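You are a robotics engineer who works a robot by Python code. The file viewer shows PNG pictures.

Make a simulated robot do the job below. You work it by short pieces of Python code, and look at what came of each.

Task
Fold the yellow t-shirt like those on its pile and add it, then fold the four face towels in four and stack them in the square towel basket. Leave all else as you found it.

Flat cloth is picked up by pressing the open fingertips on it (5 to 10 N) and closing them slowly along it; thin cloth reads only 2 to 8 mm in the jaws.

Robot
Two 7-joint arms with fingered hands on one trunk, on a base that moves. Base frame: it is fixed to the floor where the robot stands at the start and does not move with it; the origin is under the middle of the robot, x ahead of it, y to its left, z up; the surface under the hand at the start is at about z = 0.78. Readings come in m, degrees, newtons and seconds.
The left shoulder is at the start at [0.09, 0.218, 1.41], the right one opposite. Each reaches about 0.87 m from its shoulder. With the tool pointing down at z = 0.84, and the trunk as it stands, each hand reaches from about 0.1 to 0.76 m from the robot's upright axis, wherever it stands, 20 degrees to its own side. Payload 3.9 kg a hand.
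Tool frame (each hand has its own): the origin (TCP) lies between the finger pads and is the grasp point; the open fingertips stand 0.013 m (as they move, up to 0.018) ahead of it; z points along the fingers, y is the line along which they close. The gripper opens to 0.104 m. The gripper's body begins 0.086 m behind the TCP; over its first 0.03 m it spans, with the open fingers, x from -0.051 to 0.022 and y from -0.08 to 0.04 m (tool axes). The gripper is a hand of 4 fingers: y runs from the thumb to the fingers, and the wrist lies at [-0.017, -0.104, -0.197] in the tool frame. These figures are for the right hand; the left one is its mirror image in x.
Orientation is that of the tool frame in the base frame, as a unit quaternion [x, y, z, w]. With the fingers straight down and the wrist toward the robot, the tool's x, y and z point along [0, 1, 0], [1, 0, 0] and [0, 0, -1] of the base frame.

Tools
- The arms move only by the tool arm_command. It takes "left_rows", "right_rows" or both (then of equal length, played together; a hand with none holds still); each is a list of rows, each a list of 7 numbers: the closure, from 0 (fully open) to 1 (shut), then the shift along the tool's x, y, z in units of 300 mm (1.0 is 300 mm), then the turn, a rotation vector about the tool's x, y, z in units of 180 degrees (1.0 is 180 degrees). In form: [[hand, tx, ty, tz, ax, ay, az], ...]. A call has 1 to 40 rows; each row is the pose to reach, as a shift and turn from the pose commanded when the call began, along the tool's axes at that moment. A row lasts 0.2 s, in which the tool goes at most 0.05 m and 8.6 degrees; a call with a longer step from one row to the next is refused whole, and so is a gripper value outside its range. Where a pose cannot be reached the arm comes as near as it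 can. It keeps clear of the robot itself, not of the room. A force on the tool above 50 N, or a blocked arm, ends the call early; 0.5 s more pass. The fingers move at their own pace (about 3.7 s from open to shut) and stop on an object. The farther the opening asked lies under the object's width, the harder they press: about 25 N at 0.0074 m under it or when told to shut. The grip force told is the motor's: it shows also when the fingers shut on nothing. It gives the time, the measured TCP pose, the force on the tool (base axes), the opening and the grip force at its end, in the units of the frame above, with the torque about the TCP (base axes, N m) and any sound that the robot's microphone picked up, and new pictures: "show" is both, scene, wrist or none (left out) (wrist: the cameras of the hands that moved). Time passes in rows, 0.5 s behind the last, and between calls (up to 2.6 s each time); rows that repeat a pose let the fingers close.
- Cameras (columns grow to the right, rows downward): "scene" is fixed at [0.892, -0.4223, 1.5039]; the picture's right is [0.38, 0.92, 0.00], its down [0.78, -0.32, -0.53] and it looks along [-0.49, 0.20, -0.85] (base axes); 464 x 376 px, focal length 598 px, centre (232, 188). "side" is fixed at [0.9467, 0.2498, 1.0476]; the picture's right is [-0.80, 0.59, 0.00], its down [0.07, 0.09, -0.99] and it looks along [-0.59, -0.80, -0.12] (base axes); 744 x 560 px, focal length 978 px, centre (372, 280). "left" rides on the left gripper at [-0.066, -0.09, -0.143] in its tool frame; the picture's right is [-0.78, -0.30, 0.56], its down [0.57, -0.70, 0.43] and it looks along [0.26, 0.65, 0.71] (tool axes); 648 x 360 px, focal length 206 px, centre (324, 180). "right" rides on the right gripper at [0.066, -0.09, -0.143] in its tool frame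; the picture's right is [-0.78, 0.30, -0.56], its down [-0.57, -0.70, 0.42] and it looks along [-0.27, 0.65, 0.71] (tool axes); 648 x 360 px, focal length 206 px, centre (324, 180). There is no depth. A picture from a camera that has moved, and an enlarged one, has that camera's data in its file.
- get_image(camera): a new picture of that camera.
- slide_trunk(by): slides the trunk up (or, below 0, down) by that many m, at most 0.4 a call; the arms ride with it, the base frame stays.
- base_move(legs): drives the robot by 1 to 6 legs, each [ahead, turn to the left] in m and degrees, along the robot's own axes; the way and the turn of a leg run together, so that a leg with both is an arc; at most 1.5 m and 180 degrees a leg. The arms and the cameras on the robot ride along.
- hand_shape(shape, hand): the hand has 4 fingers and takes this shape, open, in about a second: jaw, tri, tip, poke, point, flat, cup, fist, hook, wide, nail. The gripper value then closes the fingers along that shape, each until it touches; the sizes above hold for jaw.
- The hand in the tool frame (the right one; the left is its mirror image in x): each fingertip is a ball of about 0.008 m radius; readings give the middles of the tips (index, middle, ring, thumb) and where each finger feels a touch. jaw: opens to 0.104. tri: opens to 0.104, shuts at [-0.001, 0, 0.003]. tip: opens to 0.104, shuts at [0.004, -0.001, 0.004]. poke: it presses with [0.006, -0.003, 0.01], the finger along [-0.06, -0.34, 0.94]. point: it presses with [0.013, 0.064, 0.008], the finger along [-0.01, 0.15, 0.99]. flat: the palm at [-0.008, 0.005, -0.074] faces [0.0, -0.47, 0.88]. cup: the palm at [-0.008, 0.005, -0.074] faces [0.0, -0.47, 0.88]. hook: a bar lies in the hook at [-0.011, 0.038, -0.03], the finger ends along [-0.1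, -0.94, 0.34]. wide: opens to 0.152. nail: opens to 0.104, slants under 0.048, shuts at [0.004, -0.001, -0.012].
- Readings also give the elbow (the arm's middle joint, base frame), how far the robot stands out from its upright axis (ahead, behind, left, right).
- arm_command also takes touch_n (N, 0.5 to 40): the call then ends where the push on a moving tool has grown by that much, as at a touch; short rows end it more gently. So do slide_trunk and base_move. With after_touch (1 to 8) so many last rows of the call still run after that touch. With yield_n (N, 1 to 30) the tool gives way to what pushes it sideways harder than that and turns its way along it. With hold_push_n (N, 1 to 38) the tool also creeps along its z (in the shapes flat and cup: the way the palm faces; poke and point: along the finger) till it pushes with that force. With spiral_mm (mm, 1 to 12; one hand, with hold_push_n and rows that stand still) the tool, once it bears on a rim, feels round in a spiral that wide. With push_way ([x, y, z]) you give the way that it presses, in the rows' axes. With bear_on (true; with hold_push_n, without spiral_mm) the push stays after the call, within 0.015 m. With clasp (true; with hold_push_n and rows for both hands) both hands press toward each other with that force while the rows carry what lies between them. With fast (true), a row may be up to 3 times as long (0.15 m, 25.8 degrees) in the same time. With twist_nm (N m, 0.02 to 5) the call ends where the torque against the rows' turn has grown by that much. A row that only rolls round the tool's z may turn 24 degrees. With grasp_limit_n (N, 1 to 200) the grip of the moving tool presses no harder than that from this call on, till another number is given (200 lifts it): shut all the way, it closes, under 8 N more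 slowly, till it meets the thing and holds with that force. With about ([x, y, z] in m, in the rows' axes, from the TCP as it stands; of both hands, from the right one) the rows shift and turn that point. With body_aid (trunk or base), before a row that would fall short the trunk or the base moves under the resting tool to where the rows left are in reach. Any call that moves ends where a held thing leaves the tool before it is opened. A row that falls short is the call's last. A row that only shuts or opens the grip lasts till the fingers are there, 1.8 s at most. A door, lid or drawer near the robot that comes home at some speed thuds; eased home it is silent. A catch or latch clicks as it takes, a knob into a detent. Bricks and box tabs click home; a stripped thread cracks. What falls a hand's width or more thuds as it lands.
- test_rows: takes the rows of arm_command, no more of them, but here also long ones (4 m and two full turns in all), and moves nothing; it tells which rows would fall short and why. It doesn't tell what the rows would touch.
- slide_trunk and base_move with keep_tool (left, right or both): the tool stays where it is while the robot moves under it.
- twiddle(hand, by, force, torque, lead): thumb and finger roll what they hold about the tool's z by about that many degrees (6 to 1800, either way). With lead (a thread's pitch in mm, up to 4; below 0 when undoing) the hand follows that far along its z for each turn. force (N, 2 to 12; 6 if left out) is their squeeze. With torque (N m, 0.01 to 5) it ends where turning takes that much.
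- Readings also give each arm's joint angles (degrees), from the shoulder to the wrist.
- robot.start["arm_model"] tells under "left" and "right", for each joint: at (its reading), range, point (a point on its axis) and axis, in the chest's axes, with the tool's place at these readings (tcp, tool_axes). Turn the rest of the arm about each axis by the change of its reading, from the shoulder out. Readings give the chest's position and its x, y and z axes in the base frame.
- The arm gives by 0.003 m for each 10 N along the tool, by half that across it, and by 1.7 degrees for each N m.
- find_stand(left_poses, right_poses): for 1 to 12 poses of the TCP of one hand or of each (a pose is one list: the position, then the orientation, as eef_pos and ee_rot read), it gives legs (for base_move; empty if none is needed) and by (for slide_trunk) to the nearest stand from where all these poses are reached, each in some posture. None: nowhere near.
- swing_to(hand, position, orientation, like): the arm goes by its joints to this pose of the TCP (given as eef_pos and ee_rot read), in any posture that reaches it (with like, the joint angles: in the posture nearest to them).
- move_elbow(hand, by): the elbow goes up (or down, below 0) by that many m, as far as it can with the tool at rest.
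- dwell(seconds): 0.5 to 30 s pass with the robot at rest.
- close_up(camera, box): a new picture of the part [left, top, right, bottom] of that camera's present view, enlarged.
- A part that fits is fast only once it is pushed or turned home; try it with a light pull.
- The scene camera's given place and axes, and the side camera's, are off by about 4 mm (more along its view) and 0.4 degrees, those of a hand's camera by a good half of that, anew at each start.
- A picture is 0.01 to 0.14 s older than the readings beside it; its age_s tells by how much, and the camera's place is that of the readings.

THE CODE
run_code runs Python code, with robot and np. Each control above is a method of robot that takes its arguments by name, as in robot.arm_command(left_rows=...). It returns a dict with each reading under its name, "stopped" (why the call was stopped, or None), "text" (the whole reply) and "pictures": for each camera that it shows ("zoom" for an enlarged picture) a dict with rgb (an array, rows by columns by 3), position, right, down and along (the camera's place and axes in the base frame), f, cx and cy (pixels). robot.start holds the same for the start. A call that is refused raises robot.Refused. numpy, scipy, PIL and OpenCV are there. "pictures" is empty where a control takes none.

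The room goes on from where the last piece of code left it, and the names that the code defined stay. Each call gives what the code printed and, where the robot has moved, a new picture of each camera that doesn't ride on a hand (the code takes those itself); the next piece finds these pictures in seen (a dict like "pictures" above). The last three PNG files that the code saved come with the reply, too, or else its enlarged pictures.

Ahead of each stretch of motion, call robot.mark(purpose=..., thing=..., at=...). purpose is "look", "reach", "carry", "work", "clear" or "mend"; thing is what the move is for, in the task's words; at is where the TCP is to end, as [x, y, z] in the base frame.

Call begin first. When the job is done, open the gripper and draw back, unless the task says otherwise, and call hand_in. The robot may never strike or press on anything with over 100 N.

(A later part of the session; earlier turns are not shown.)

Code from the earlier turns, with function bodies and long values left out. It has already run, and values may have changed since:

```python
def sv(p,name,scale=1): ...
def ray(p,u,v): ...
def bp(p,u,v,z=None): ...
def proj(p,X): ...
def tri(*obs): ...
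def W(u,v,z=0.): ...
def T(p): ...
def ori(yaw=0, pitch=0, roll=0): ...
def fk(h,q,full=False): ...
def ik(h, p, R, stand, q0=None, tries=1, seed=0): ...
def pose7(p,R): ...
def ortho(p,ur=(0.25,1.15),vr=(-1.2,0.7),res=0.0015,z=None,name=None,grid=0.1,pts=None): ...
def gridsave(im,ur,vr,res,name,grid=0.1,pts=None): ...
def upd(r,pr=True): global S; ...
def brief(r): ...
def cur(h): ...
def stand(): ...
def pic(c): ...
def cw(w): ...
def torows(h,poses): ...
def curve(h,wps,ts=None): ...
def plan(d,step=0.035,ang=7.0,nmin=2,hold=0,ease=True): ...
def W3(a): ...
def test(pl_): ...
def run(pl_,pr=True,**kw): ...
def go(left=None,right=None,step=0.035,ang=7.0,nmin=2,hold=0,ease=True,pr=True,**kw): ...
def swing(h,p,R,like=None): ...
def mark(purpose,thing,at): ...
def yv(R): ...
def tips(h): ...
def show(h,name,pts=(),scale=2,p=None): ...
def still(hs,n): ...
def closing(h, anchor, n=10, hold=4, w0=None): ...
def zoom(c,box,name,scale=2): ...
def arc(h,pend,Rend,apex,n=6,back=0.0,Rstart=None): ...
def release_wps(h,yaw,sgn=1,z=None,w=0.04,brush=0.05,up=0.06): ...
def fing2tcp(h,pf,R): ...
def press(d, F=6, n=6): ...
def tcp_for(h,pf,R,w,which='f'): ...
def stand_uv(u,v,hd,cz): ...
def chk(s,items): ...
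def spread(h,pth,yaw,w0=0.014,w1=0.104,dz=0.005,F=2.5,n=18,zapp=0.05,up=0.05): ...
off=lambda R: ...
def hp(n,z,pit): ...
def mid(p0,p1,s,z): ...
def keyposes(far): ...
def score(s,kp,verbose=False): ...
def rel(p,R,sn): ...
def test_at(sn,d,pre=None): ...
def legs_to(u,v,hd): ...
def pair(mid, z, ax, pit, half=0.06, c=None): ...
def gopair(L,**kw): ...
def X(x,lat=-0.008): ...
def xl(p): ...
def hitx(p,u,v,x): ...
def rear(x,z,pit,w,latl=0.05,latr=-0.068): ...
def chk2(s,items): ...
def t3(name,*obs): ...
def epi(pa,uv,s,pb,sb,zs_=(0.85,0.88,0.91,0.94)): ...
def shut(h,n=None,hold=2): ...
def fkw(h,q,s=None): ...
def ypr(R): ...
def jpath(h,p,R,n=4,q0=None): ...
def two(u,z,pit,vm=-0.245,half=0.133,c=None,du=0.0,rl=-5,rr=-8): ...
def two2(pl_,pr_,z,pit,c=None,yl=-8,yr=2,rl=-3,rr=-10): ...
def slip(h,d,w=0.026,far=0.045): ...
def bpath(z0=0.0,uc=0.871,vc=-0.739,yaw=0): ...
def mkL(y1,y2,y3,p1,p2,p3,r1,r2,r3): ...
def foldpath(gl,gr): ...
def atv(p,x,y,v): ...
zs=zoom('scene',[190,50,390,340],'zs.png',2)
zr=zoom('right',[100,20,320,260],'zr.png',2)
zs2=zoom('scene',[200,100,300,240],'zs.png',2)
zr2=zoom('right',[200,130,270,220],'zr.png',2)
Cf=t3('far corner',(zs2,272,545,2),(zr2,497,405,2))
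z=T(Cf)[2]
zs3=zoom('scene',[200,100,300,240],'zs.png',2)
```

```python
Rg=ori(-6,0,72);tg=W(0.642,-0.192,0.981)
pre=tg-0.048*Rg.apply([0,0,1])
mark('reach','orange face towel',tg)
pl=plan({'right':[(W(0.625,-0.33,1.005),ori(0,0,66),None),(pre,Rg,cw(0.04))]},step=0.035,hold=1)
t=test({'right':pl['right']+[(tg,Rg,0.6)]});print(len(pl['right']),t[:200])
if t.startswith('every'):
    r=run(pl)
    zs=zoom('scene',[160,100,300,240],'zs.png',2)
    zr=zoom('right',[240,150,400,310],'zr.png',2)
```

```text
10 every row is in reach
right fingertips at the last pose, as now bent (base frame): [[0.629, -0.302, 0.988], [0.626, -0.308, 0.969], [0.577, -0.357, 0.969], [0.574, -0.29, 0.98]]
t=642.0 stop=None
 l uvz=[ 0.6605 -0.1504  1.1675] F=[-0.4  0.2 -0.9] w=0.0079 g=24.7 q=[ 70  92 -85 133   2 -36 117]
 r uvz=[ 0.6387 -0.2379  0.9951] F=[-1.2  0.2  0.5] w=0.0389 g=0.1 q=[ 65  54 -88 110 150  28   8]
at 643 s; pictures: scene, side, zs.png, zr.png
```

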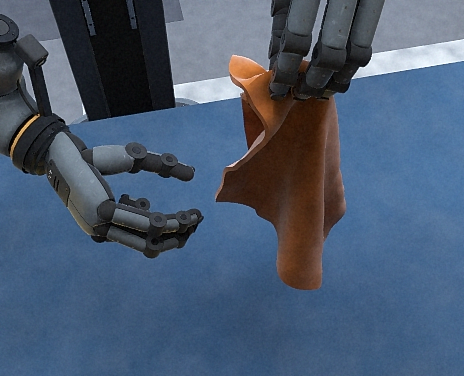

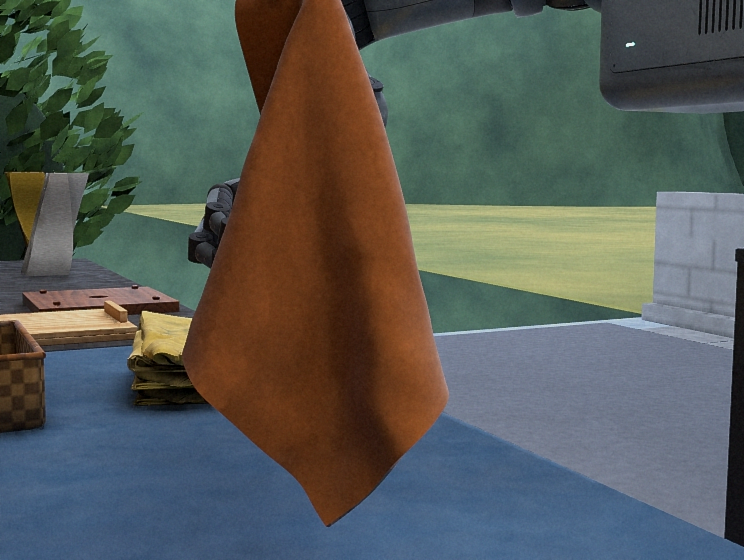

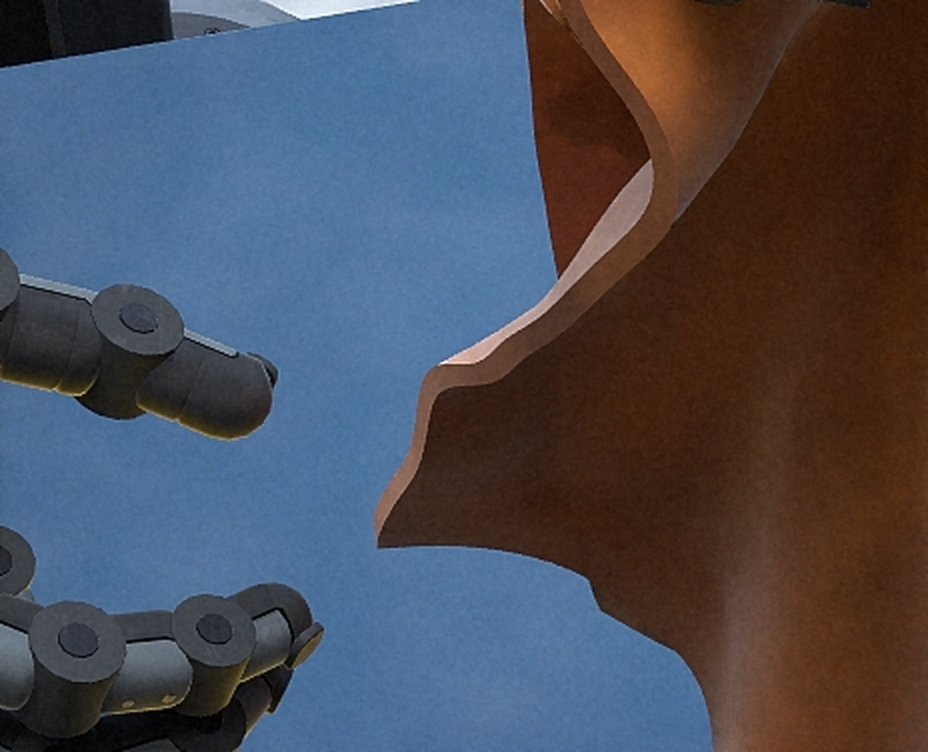

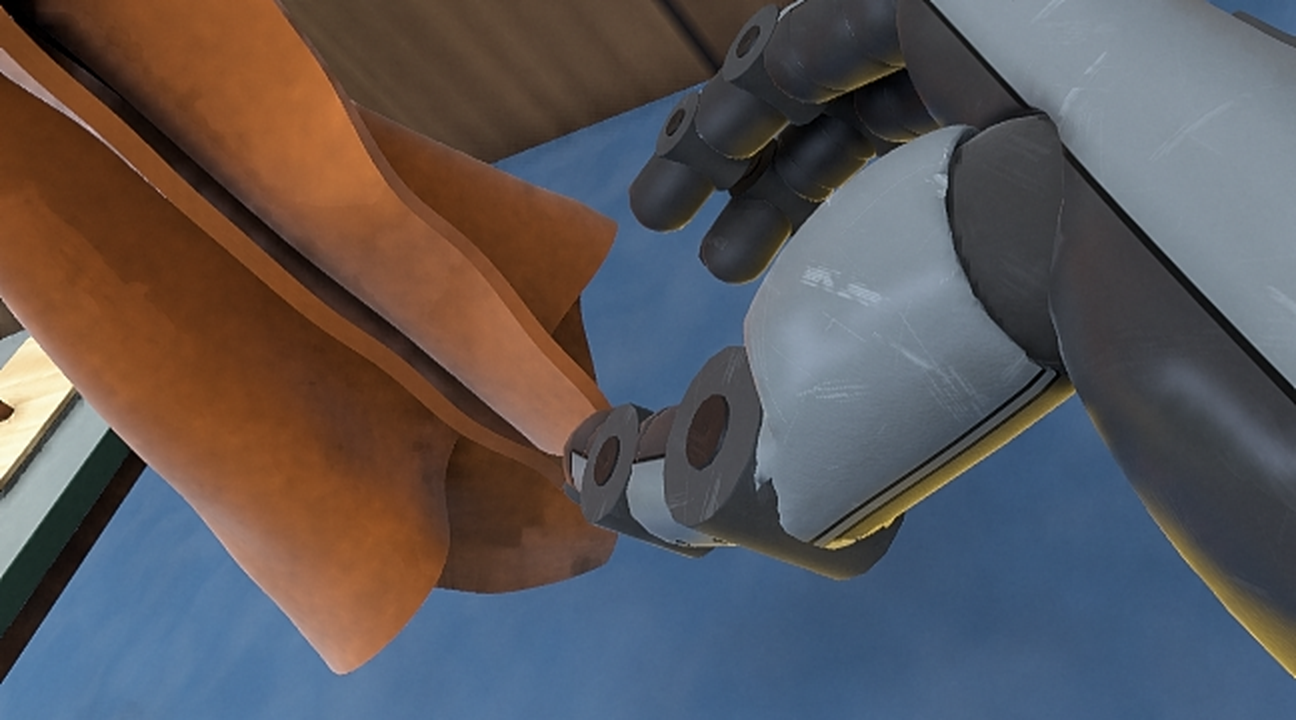

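```python
for z in (0.955,0.961,0.967,0.973):
    P=bp(zs,378/2,545/2,z);print(np.round(T(P),3),np.round(proj(zr,P)[0]*2))
print([np.round(proj(zs,t)[0]*2) for t in tips('right')])
```

```text
[ 0.626 -0.208  0.955] [645. 503.]
[ 0.629 -0.209  0.961] [635. 474.]
[ 0.633 -0.21   0.967] [625. 444.]
[ 0.636 -0.21   0.973] [615. 415.]
[array([275., 629.]), array([250., 678.]), array([-91., 555.]), array([236., 399.])]
at 643 s; pictures: none, as the robot has not moved
```

```python
tg=W(0.640,-0.191,0.985)
pl=plan({'right':[(tg,Rg,cw(0.032))]},step=0.018)
c0=cw(0.032)
pl['right']+=[(tg,Rg,c0+(1-c0)*i/5) for i in range(1,6)]+[(tg,Rg,1.0)]*2
r=run(pl)
zs=zoom('scene',[180,100,320,260],'zs.png',2)
zr=zoom('right',[260,160,380,280],'zr.png',2)
print(r['right_fingertips'])
```

```text
t=648.3 stop=None
 l uvz=[ 0.6605 -0.1502  1.1674] F=[-0.4  0.3 -0.9] w=0.0079 g=25.1 q=[ 70  92 -85 133   2 -36 117]
 r uvz=[ 0.6402 -0.1904  0.9854] F=[-1.1  0.4  0.8] w=0.0000 g=24.8 q=[ 66  45 -89 105 153  30   7]
[[0.0072, 0.0058, 0.006], [-0.0109, 0.0043, 0.0036], [-0.0298, -0.0061, -0.0623], [-0.0001, -0.0107, 0.0028]]
at 648 s; pictures: scene, side, zs.png, zr.png
```

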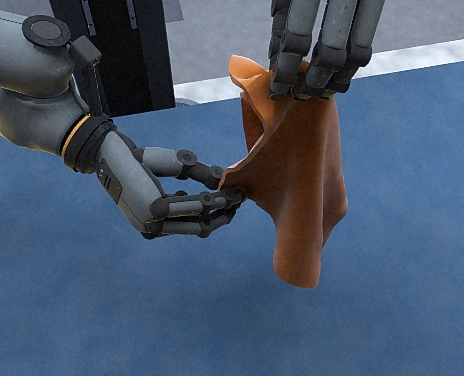

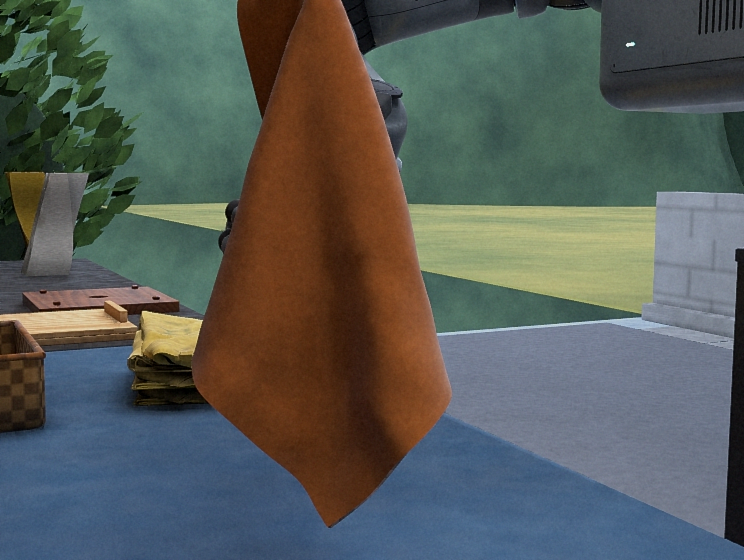

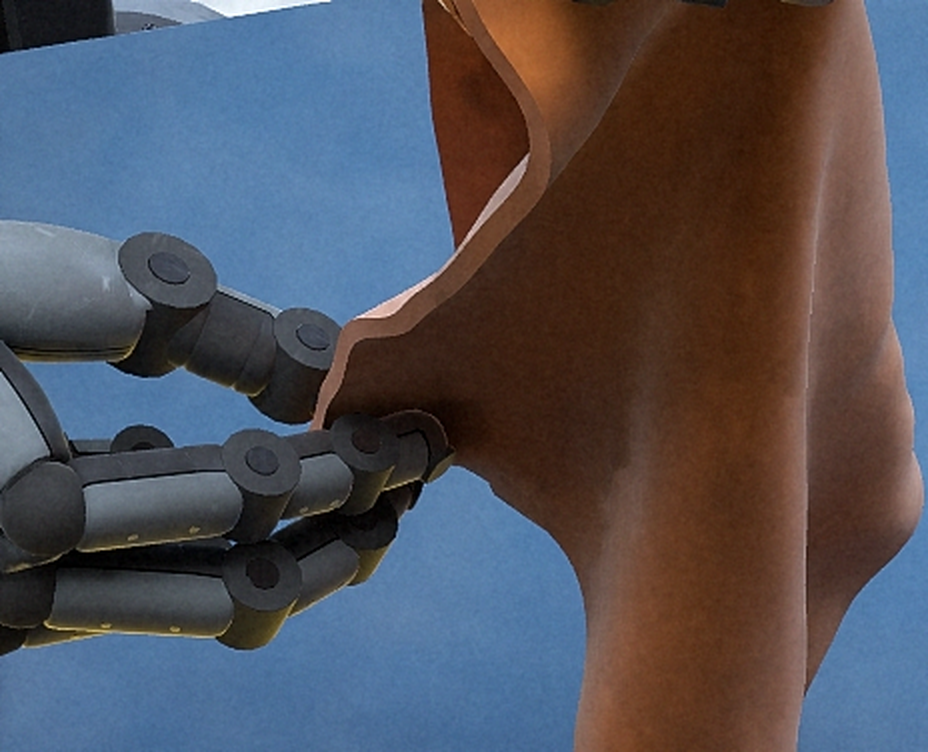

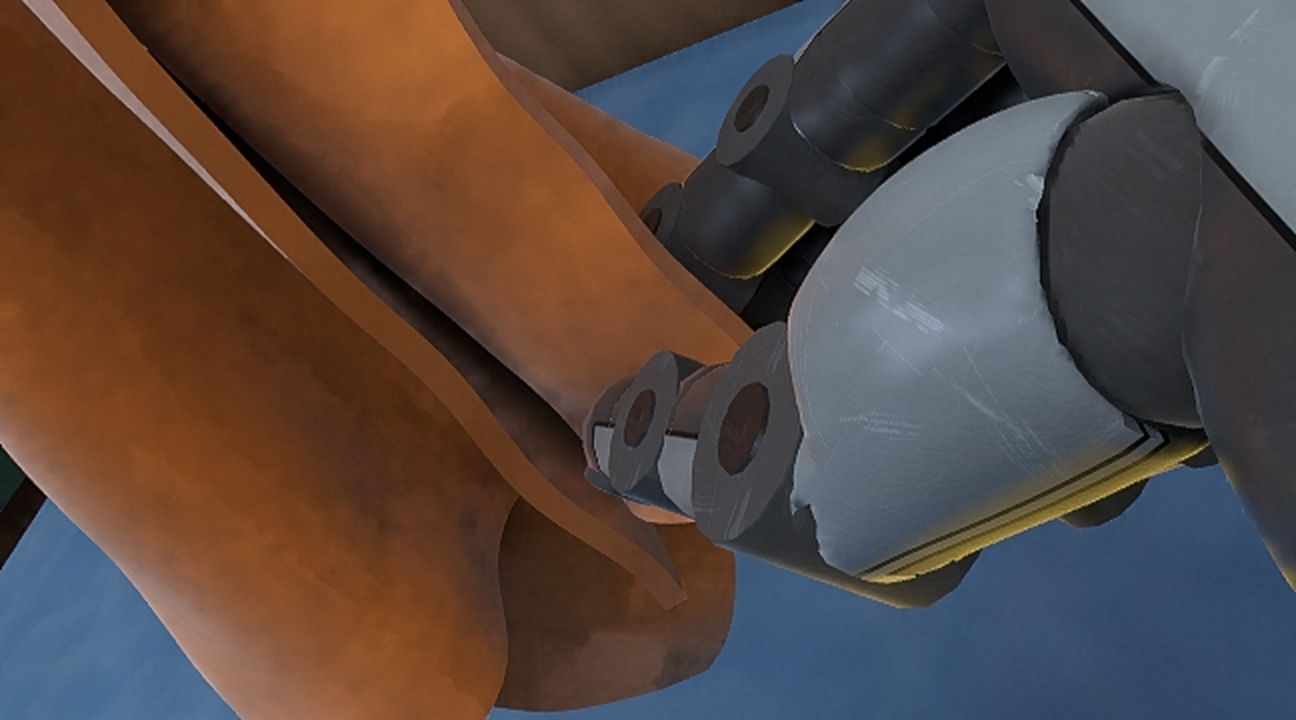

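```python
mark('work','orange face towel',W(0.67,-0.36,1.19))
L=[((W(0.665,-0.125,1.145),ori(-3,22,-25),None),(W(0.645,-0.265,1.04),ori(15,0,52),None)),
   ((W(0.67,-0.15,1.085),ori(-8,12,-42),None),(W(0.655,-0.33,1.115),ori(38,5,25),None)),
   ((W(0.67,-0.225,1.035),ori(-12,5,-62),None),(W(0.665,-0.355,1.165),ori(60,14,2),None))]
L2=[((W(0.675,-0.215,1.025),ori(-14,5,-64),cw(0.025)),(W(0.667,-0.36,1.18),ori(75,19,-10),None)),
   ((W(0.69,-0.205,0.965),ori(-22,5,-70),cw(0.04)),(W(0.67,-0.36,1.19),ori(105,32,-30),None))]
plf,ok=gopair(L+L2,step=0.028,ang=6.5)
pl,ok2=gopair(L,step=0.028,ang=6.5)
print([round(float(np.linalg.norm(a[0]-b[0])),3) for a,b in zip(pl['left'],pl['right'])])
if ok and ok2:
    r=run(pl)
    pR=pic('right');sv(pR,'r.png',2)
```

```text
23 every row is in reach
16 every row is in reach
[0.184, 0.18, 0.178, 0.177, 0.176, 0.175, 0.175, 0.175, 0.177, 0.181, 0.184, 0.186, 0.186, 0.185, 0.184, 0.184]
t=652.1 stop=None
 l uvz=[ 0.6694 -0.2255  1.0353] F=[-0.9 -1.2  1.5] w=0.0068 g=24.9 q=[ 55  68 -84 100  25  17 114]
 r uvz=[ 0.6649 -0.3546  1.1639] F=[ 0.1  1.3 -2. ] w=0.0000 g=24.9 q=[ 108   74 -101  113  125  -26  -17]
at 652 s; pictures: scene, side, r.png
```

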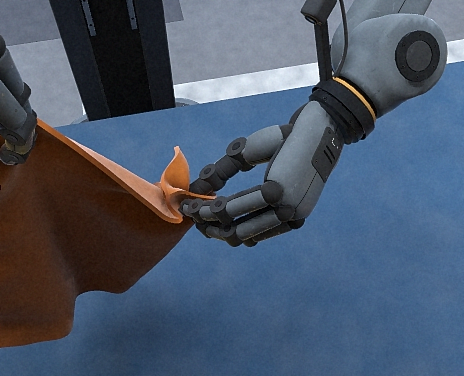

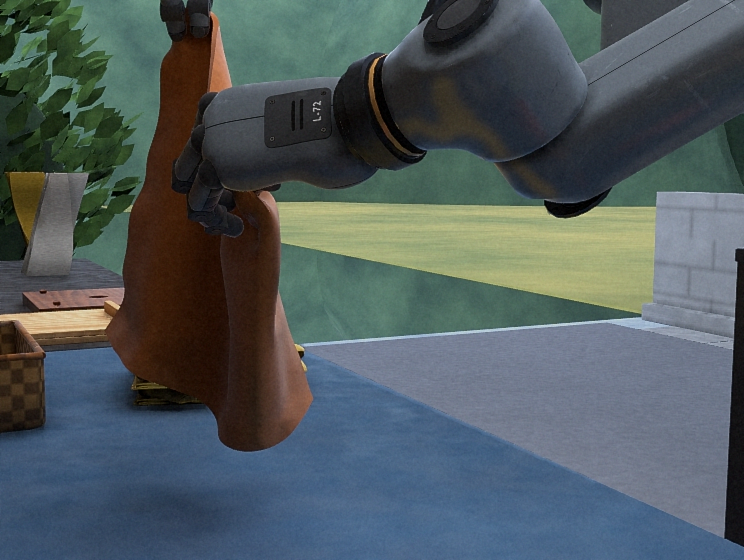

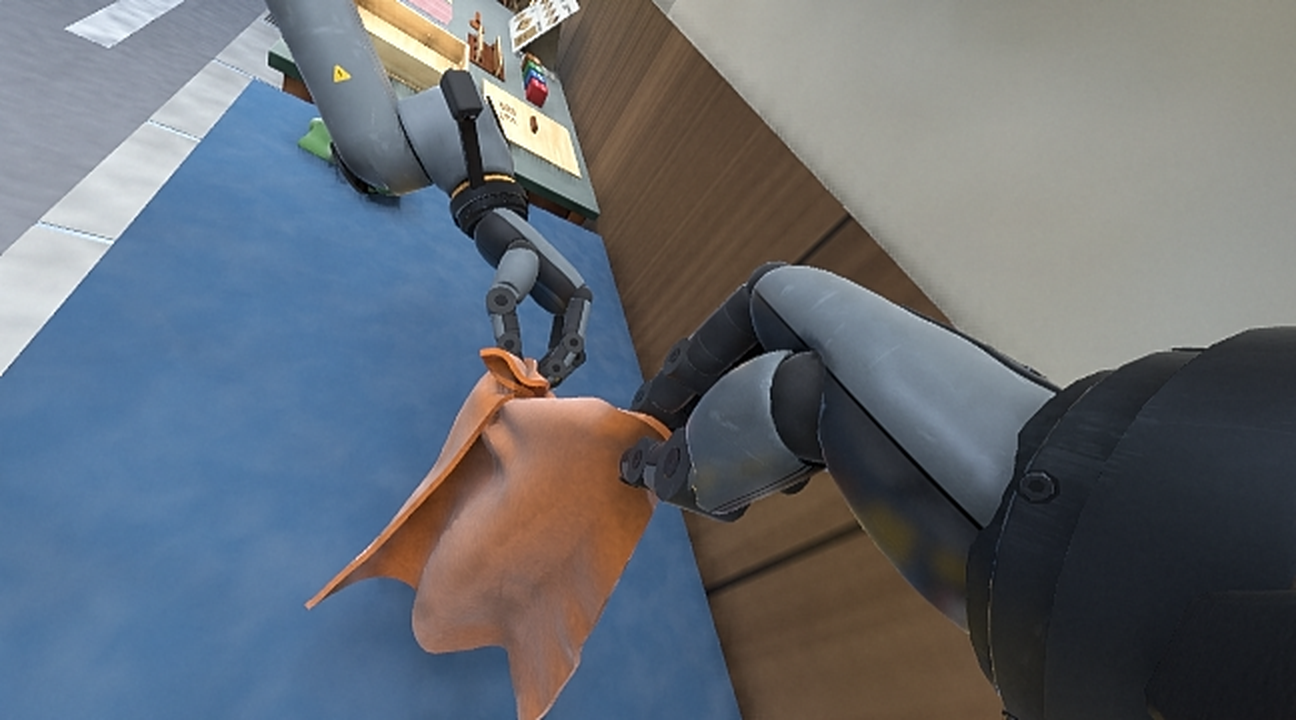

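```python
mark('clear','orange face towel',W(0.68,-0.205,0.965))
L2=[((W(0.67,-0.235,1.025),ori(-12,5,-64),cw(0.026)),(W(0.666,-0.355,1.166),ori(60,15,0),None)),
   ((W(0.675,-0.205,0.965),ori(-12,3,-70),cw(0.04)),(W(0.67,-0.36,1.19),ori(60,24,-22),None))]
pl=plan({'left':[L2[0][0]],'right':[L2[0][1]]},step=0.004,nmin=5)
r=run(pl,pr=False)
pl,ok=gopair(L2[1:],step=0.015,ang=5)
if ok:
    r=run(pl)
```

```text
6 every row is in reach
t=655.4 stop=None
 l uvz=[ 0.6749 -0.2058  0.9651] F=[-0.3  0.2 -0.1] w=0.0400 g=0.0 q=[ 49  59 -86  84  28  31 112]
 r uvz=[ 0.6697 -0.3603  1.1896] F=[-0.6 -0.3  0.1] w=0.0000 g=24.4 q=[ 94  83 -98 127  29 -19  54]
at 655 s; pictures: scene, side
```

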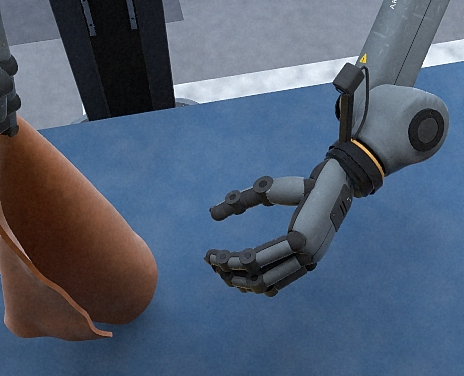

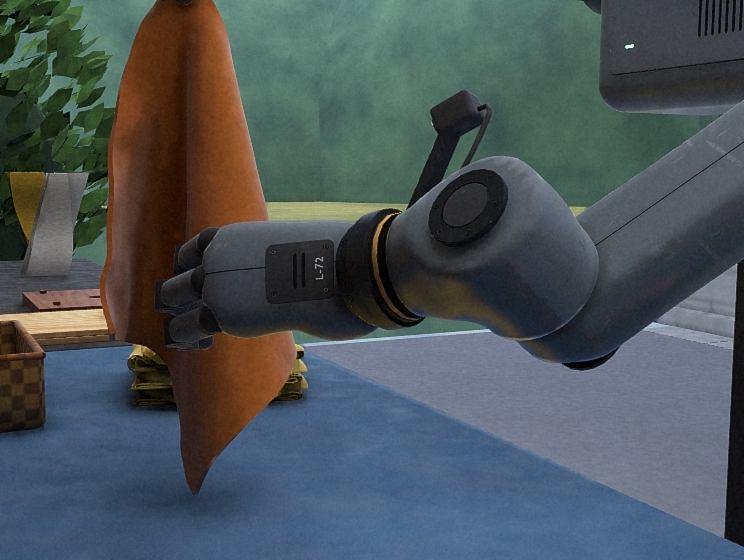

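```python
upd(robot.dwell(seconds=1.5),False)
zs=zoom('scene',[0,130,200,376],'zs.png',2)
pR=pic('right');sv(pR,'r.png',2)
zl=zoom('left',[270,140,450,320],'zl.png',2)
```

```text
at 659 s; pictures: scene, side, zs.png, r.png, zl.png
```

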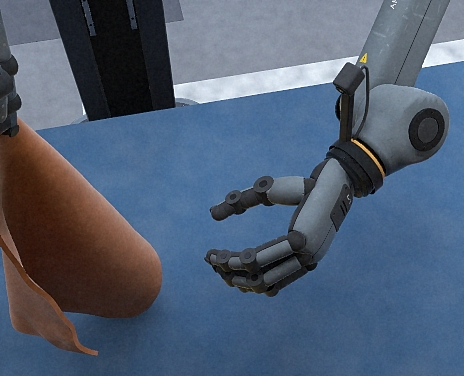

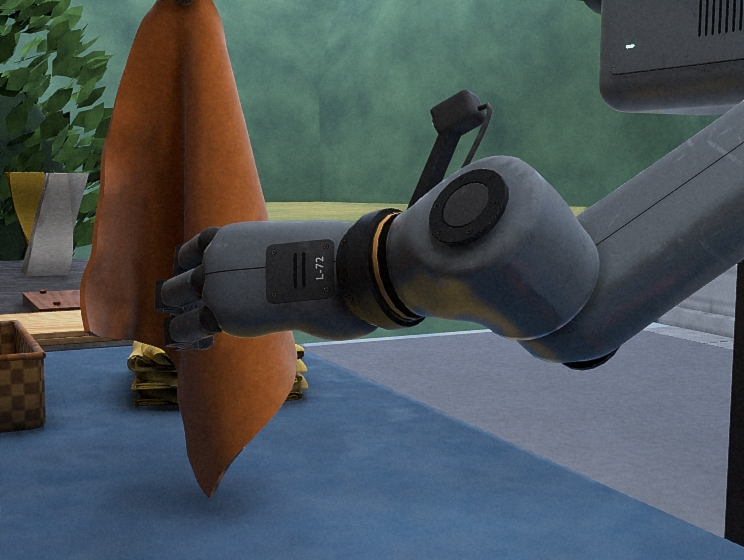

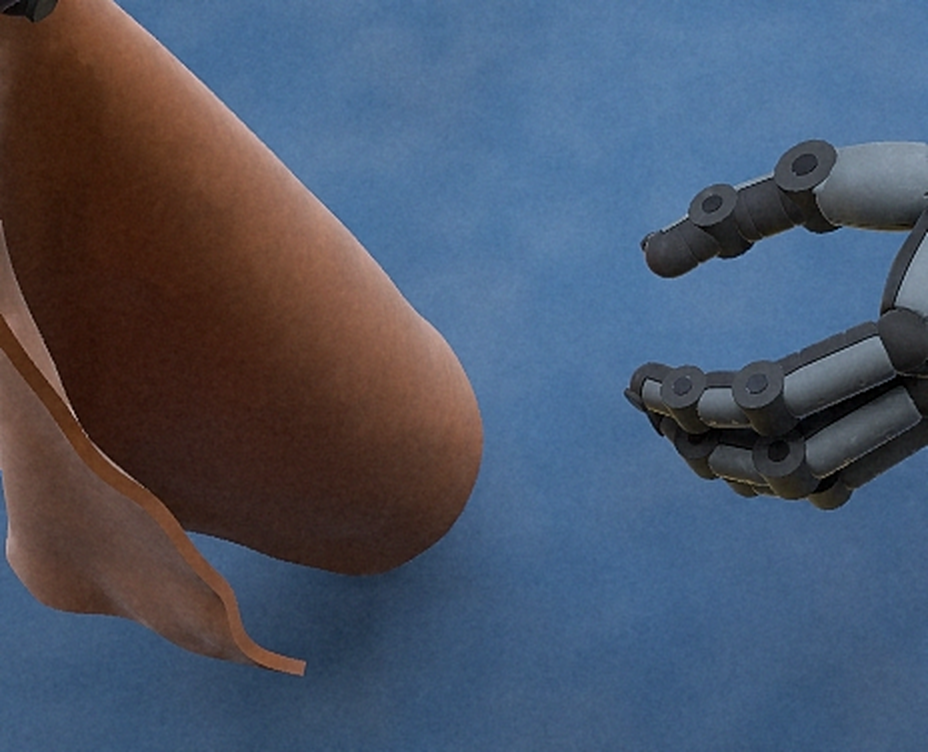

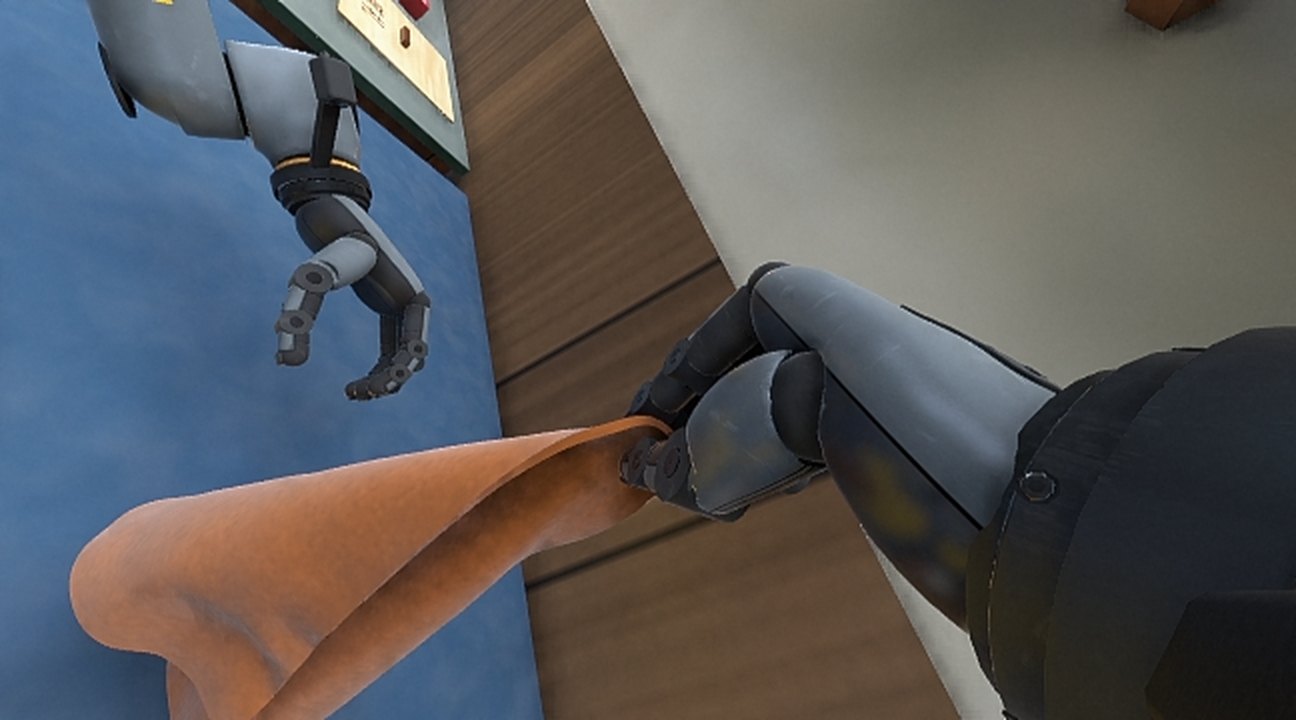

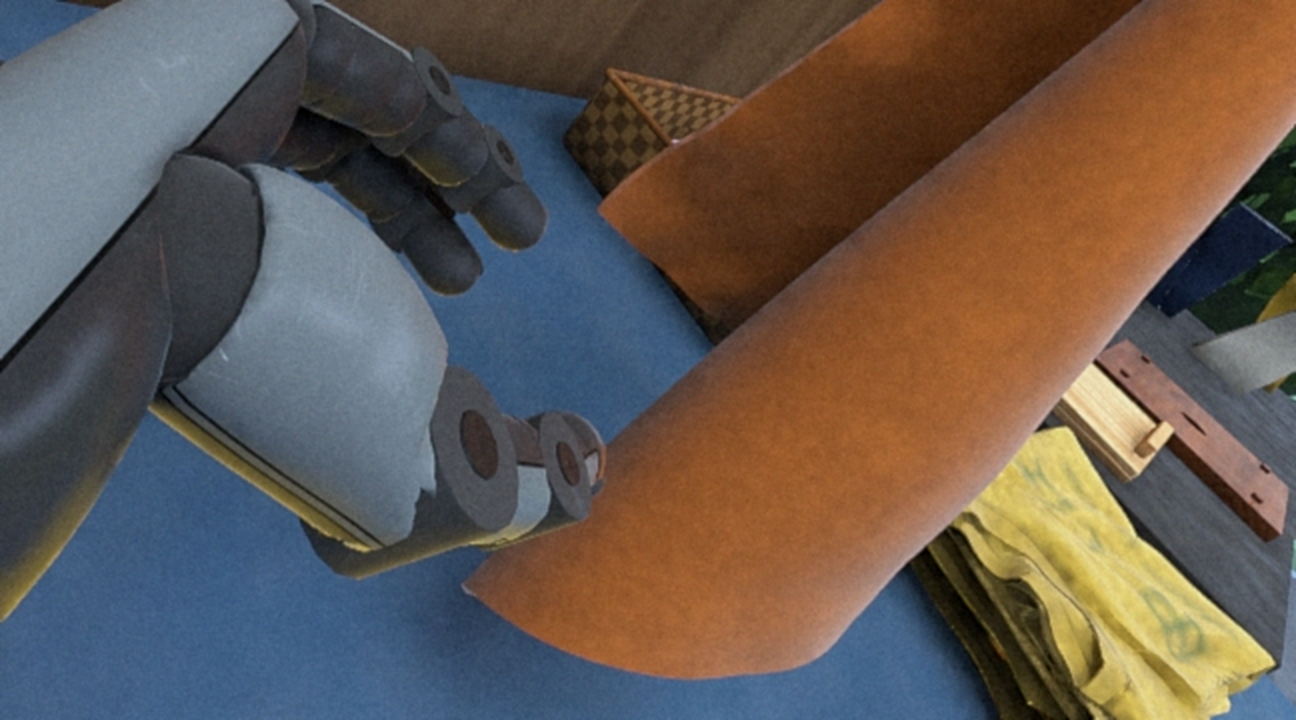

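```python
mark('work','orange face towel',W(0.70,-0.35,1.19))
for y,pp,rr in [(-15,-5,-35),(-10,-5,-30),(0,-10,-35),(0,0,-30)]:
    pl=plan({'right':[(W(0.70,-0.35,1.19),ori(y,pp,rr),None)]},ang=6)
    print(y,pp,rr,len(pl['right']),test(pl).split('\n')[0][:200])
```

```text
-15 -5 -35 15 every row is in reach
-10 -5 -30 14 every row is in reach
0 -10 -35 13 every row is in reach
0 0 -30 13 every row is in reach
at 659 s; pictures: scene, side
```

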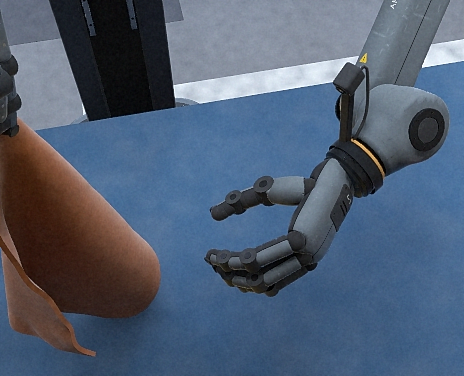

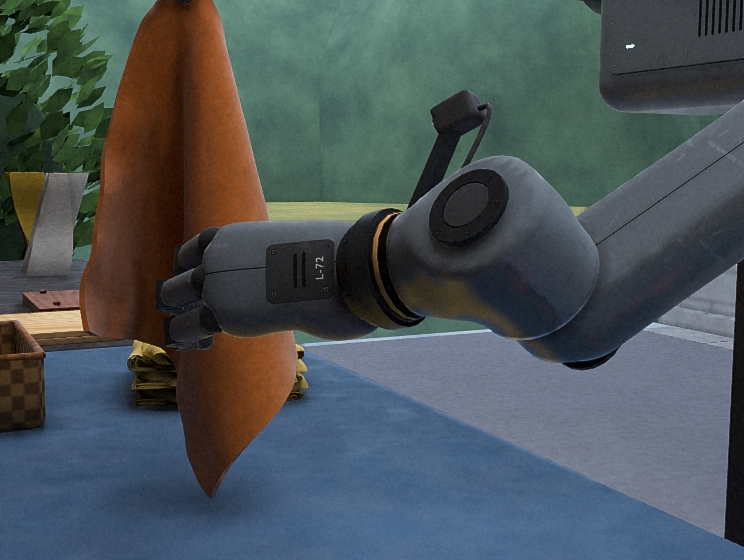

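```python
pl=plan({'right':[(W(0.69,-0.35,1.19),ori(-10,-12,-35),None)]},ang=6)
t=test(pl);print(t[:60])
if t.startswith('every'):
    r=run(pl);upd(robot.dwell(seconds=1.5),False)
    zs=zoom('scene',[0,130,200,376],'zs.png',2)
    pR=pic('right');sv(pR,'r.png',2)
    zl=zoom('left',[270,140,490,360],'zl.png',2)
```

```text
every row is in reach
right fingertips at the last pose, as 
t=664.8 stop=None
 l uvz=[ 0.675  -0.2054  0.9651] F=[-0.6  0.4 -0.1] w=0.0400 g=0.1 q=[ 49  59 -86  84  28  31 112]
 r uvz=[ 0.6897 -0.3495  1.1895] F=[ 0.3 -0.8 -0.1] w=0.0000 g=24.7 q=[ 114   32 -100   84   87  -96   64]
at 667 s; pictures: scene, side, zs.png, r.png, zl.png
```

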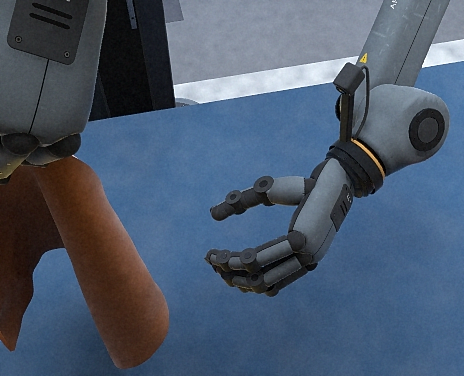

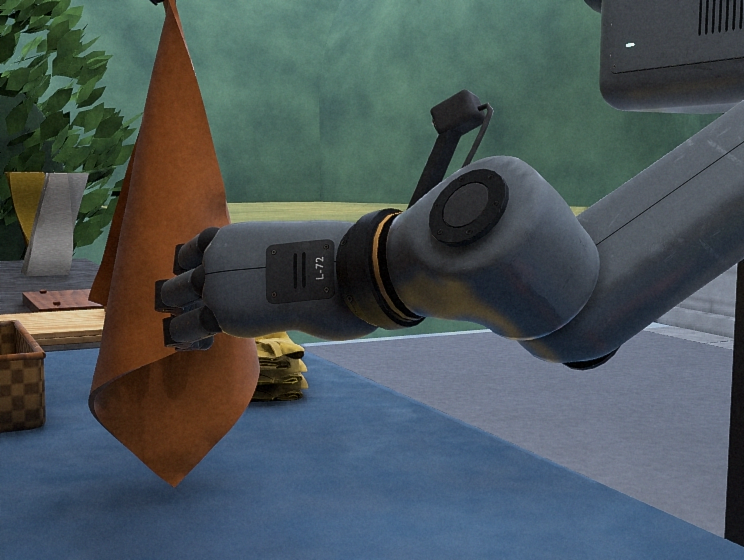

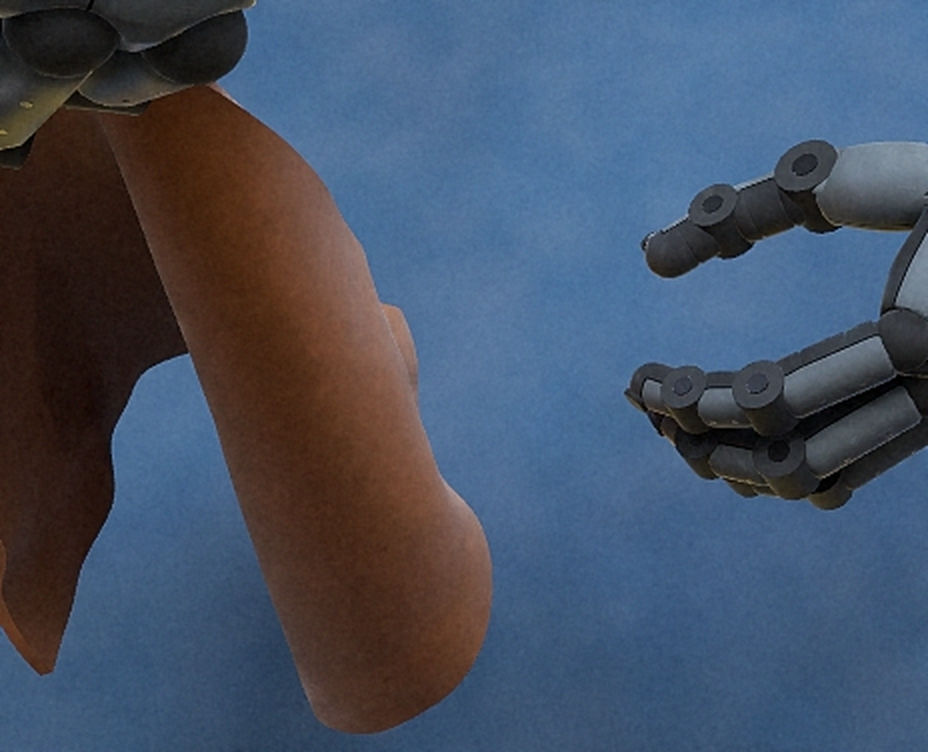

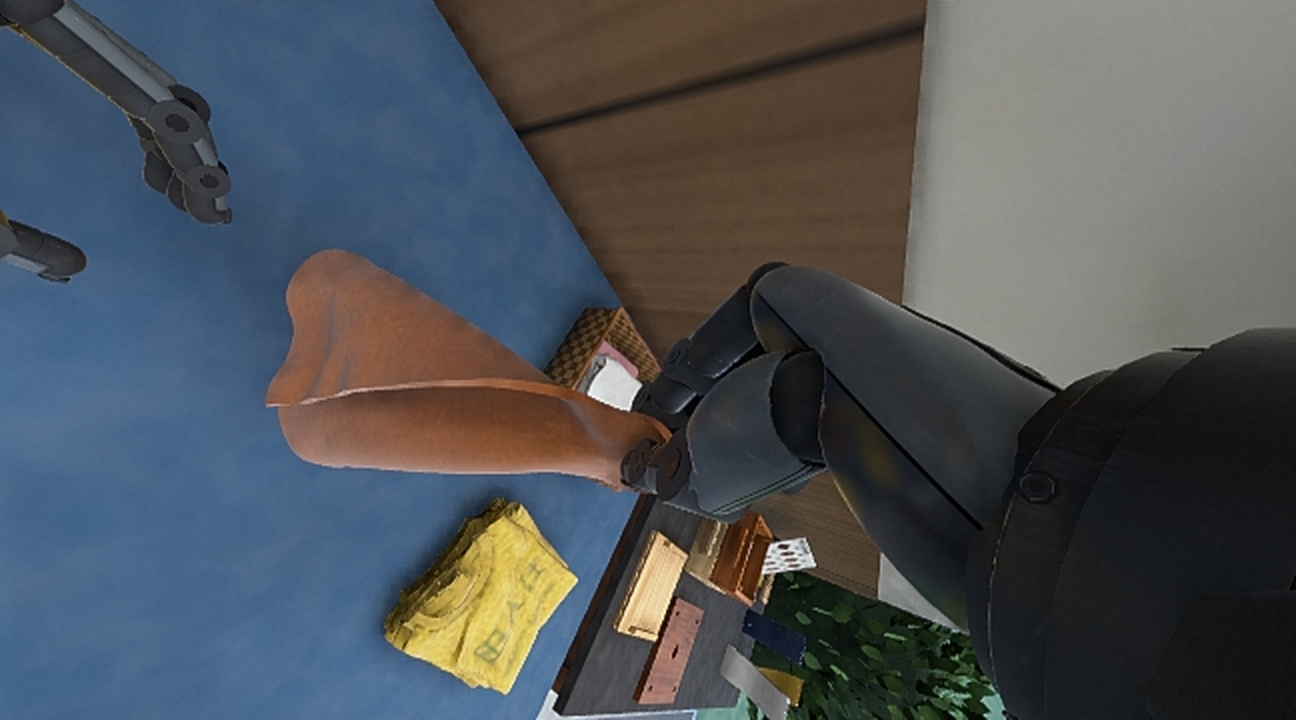

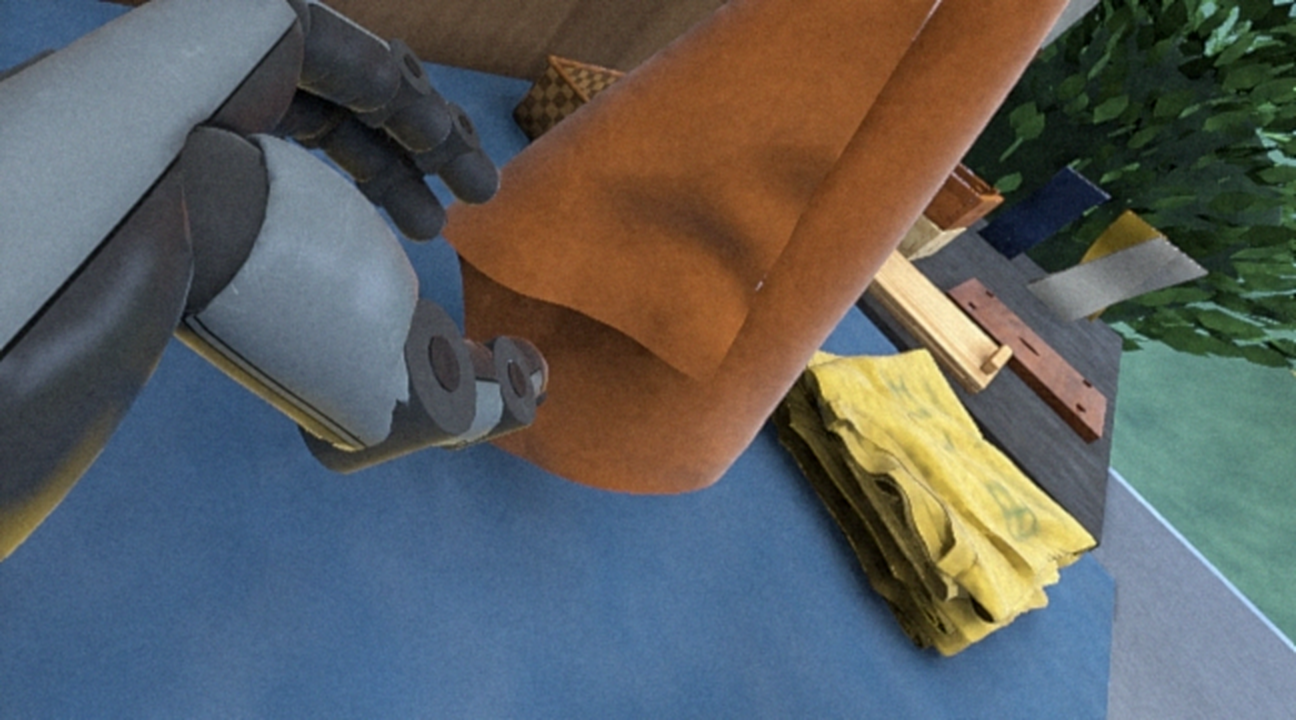

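```python
zr=zoom('right',[110,150,220,250],'zr.png',2)
zl=zoom('left',[330,180,430,300],'zl.png',2)
zs=zoom('scene',[80,200,200,320],'zs.png',2)
```

```text
at 671 s; pictures: zr.png, zl.png, zs.png
```

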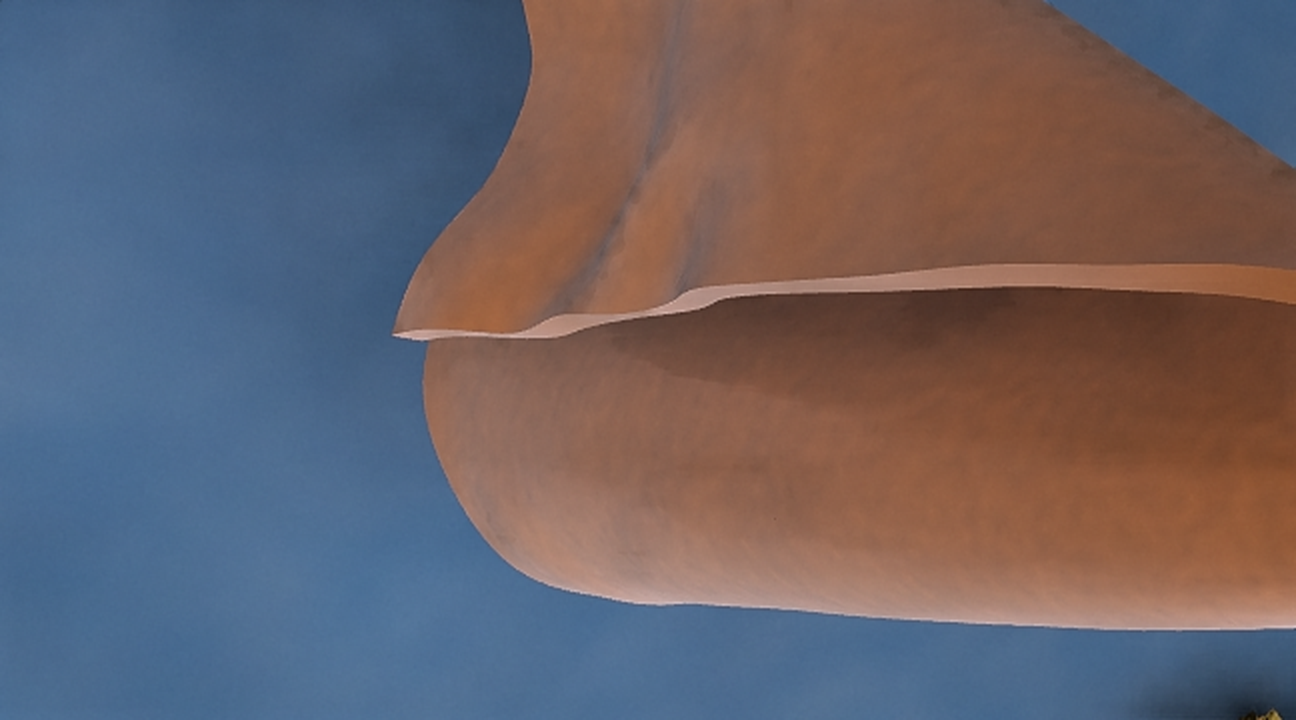

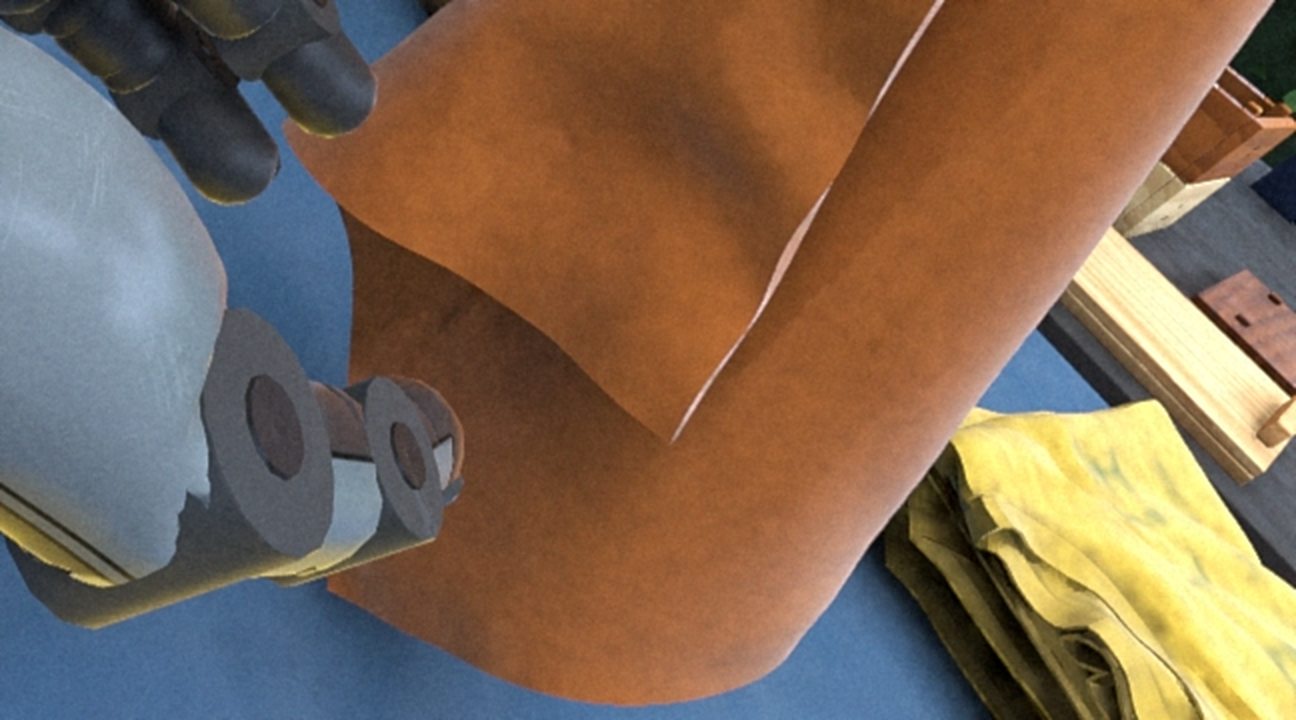

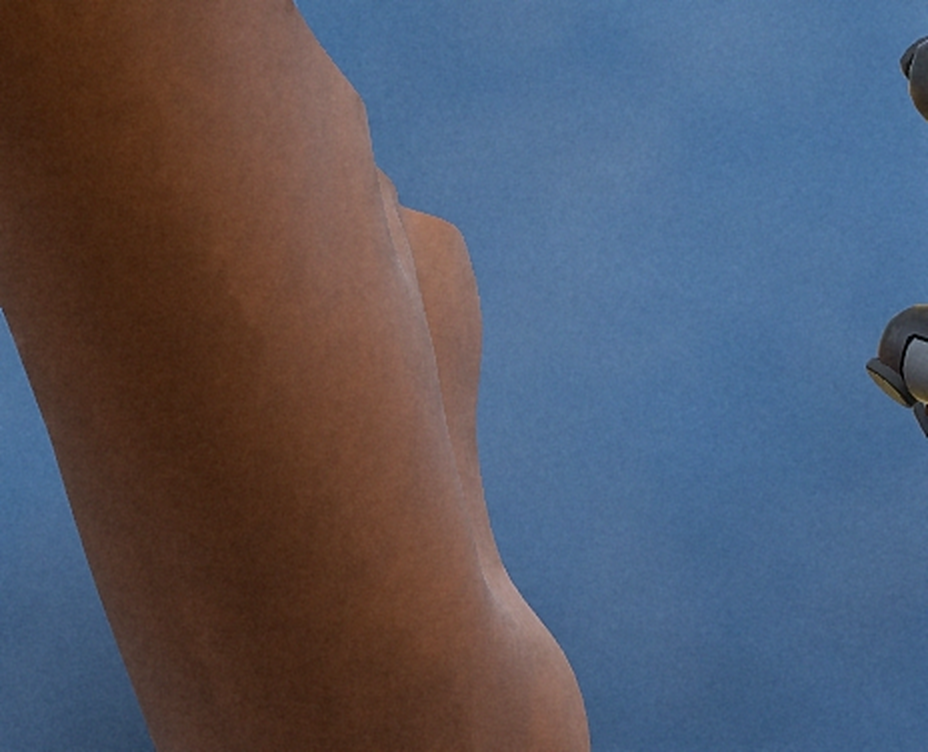

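```python
A_=t3('A',(zr,393,334,2),(zl,673,440,2))
t3('A s+l',(zs,455,226,2),(zl,673,440,2))
t3('all',(zr,393,334,2),(zs,455,226,2),(zl,673,440,2))
t3('edge1',(zr,555,326,2),(zl,765,305,2))
# bottom edge: match along curves
def curve_tri(pa,ca,pb,cb):
    cb=np.array(cb,float);cc=np.vstack([np.linspace(cb[i],cb[i+1],20) for i in range(len(cb)-1)])
    for q in ca:
        best=min(((np.abs(tri((pa,q[0]/2,q[1]/2),(pb,c[0]/2,c[1]/2))[1]).max(),i) for i,c in enumerate(cc)))
        X=tri((pa,q[0]/2,q[1]/2),(pb,cc[best[1]][0]/2,cc[best[1]][1]/2))[0];print(q,np.round(T(X),3),round(best[0],1))
curve_tri(zl,[(610,390),(555,338),(470,285)],zr,[(393,334),(420,265),(455,215),(490,180),(525,110),(533,60),(525,0)])
print('flute',[np.round(T(bp(zr,a/2,b/2,z))[:3],3) for a,b,z in [(424,390,0.86),(470,510,0.86),(600,595,0.88),(700,604,0.92)]])
```

```text
A [ 0.639 -0.307  0.933] 7.7
A s+l [ 0.64  -0.294  0.94 ] 1.7
all [ 0.639 -0.299  0.939] 16.5
edge1 [ 0.65  -0.316  0.963] 2.8
(610, 390) [ 0.656 -0.302  0.93 ] 0.2
(555, 338) [ 0.671 -0.302  0.927] 0.1
(470, 285) [ 0.69  -0.295  0.921] 0.1
flute [array([ 0.628, -0.341,  0.86 ]), array([ 0.61 , -0.365,  0.86 ]), array([ 0.606, -0.391,  0.88 ]), array([ 0.615, -0.391,  0.92 ])]
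at 671 s; pictures: none, as the robot has not moved
```

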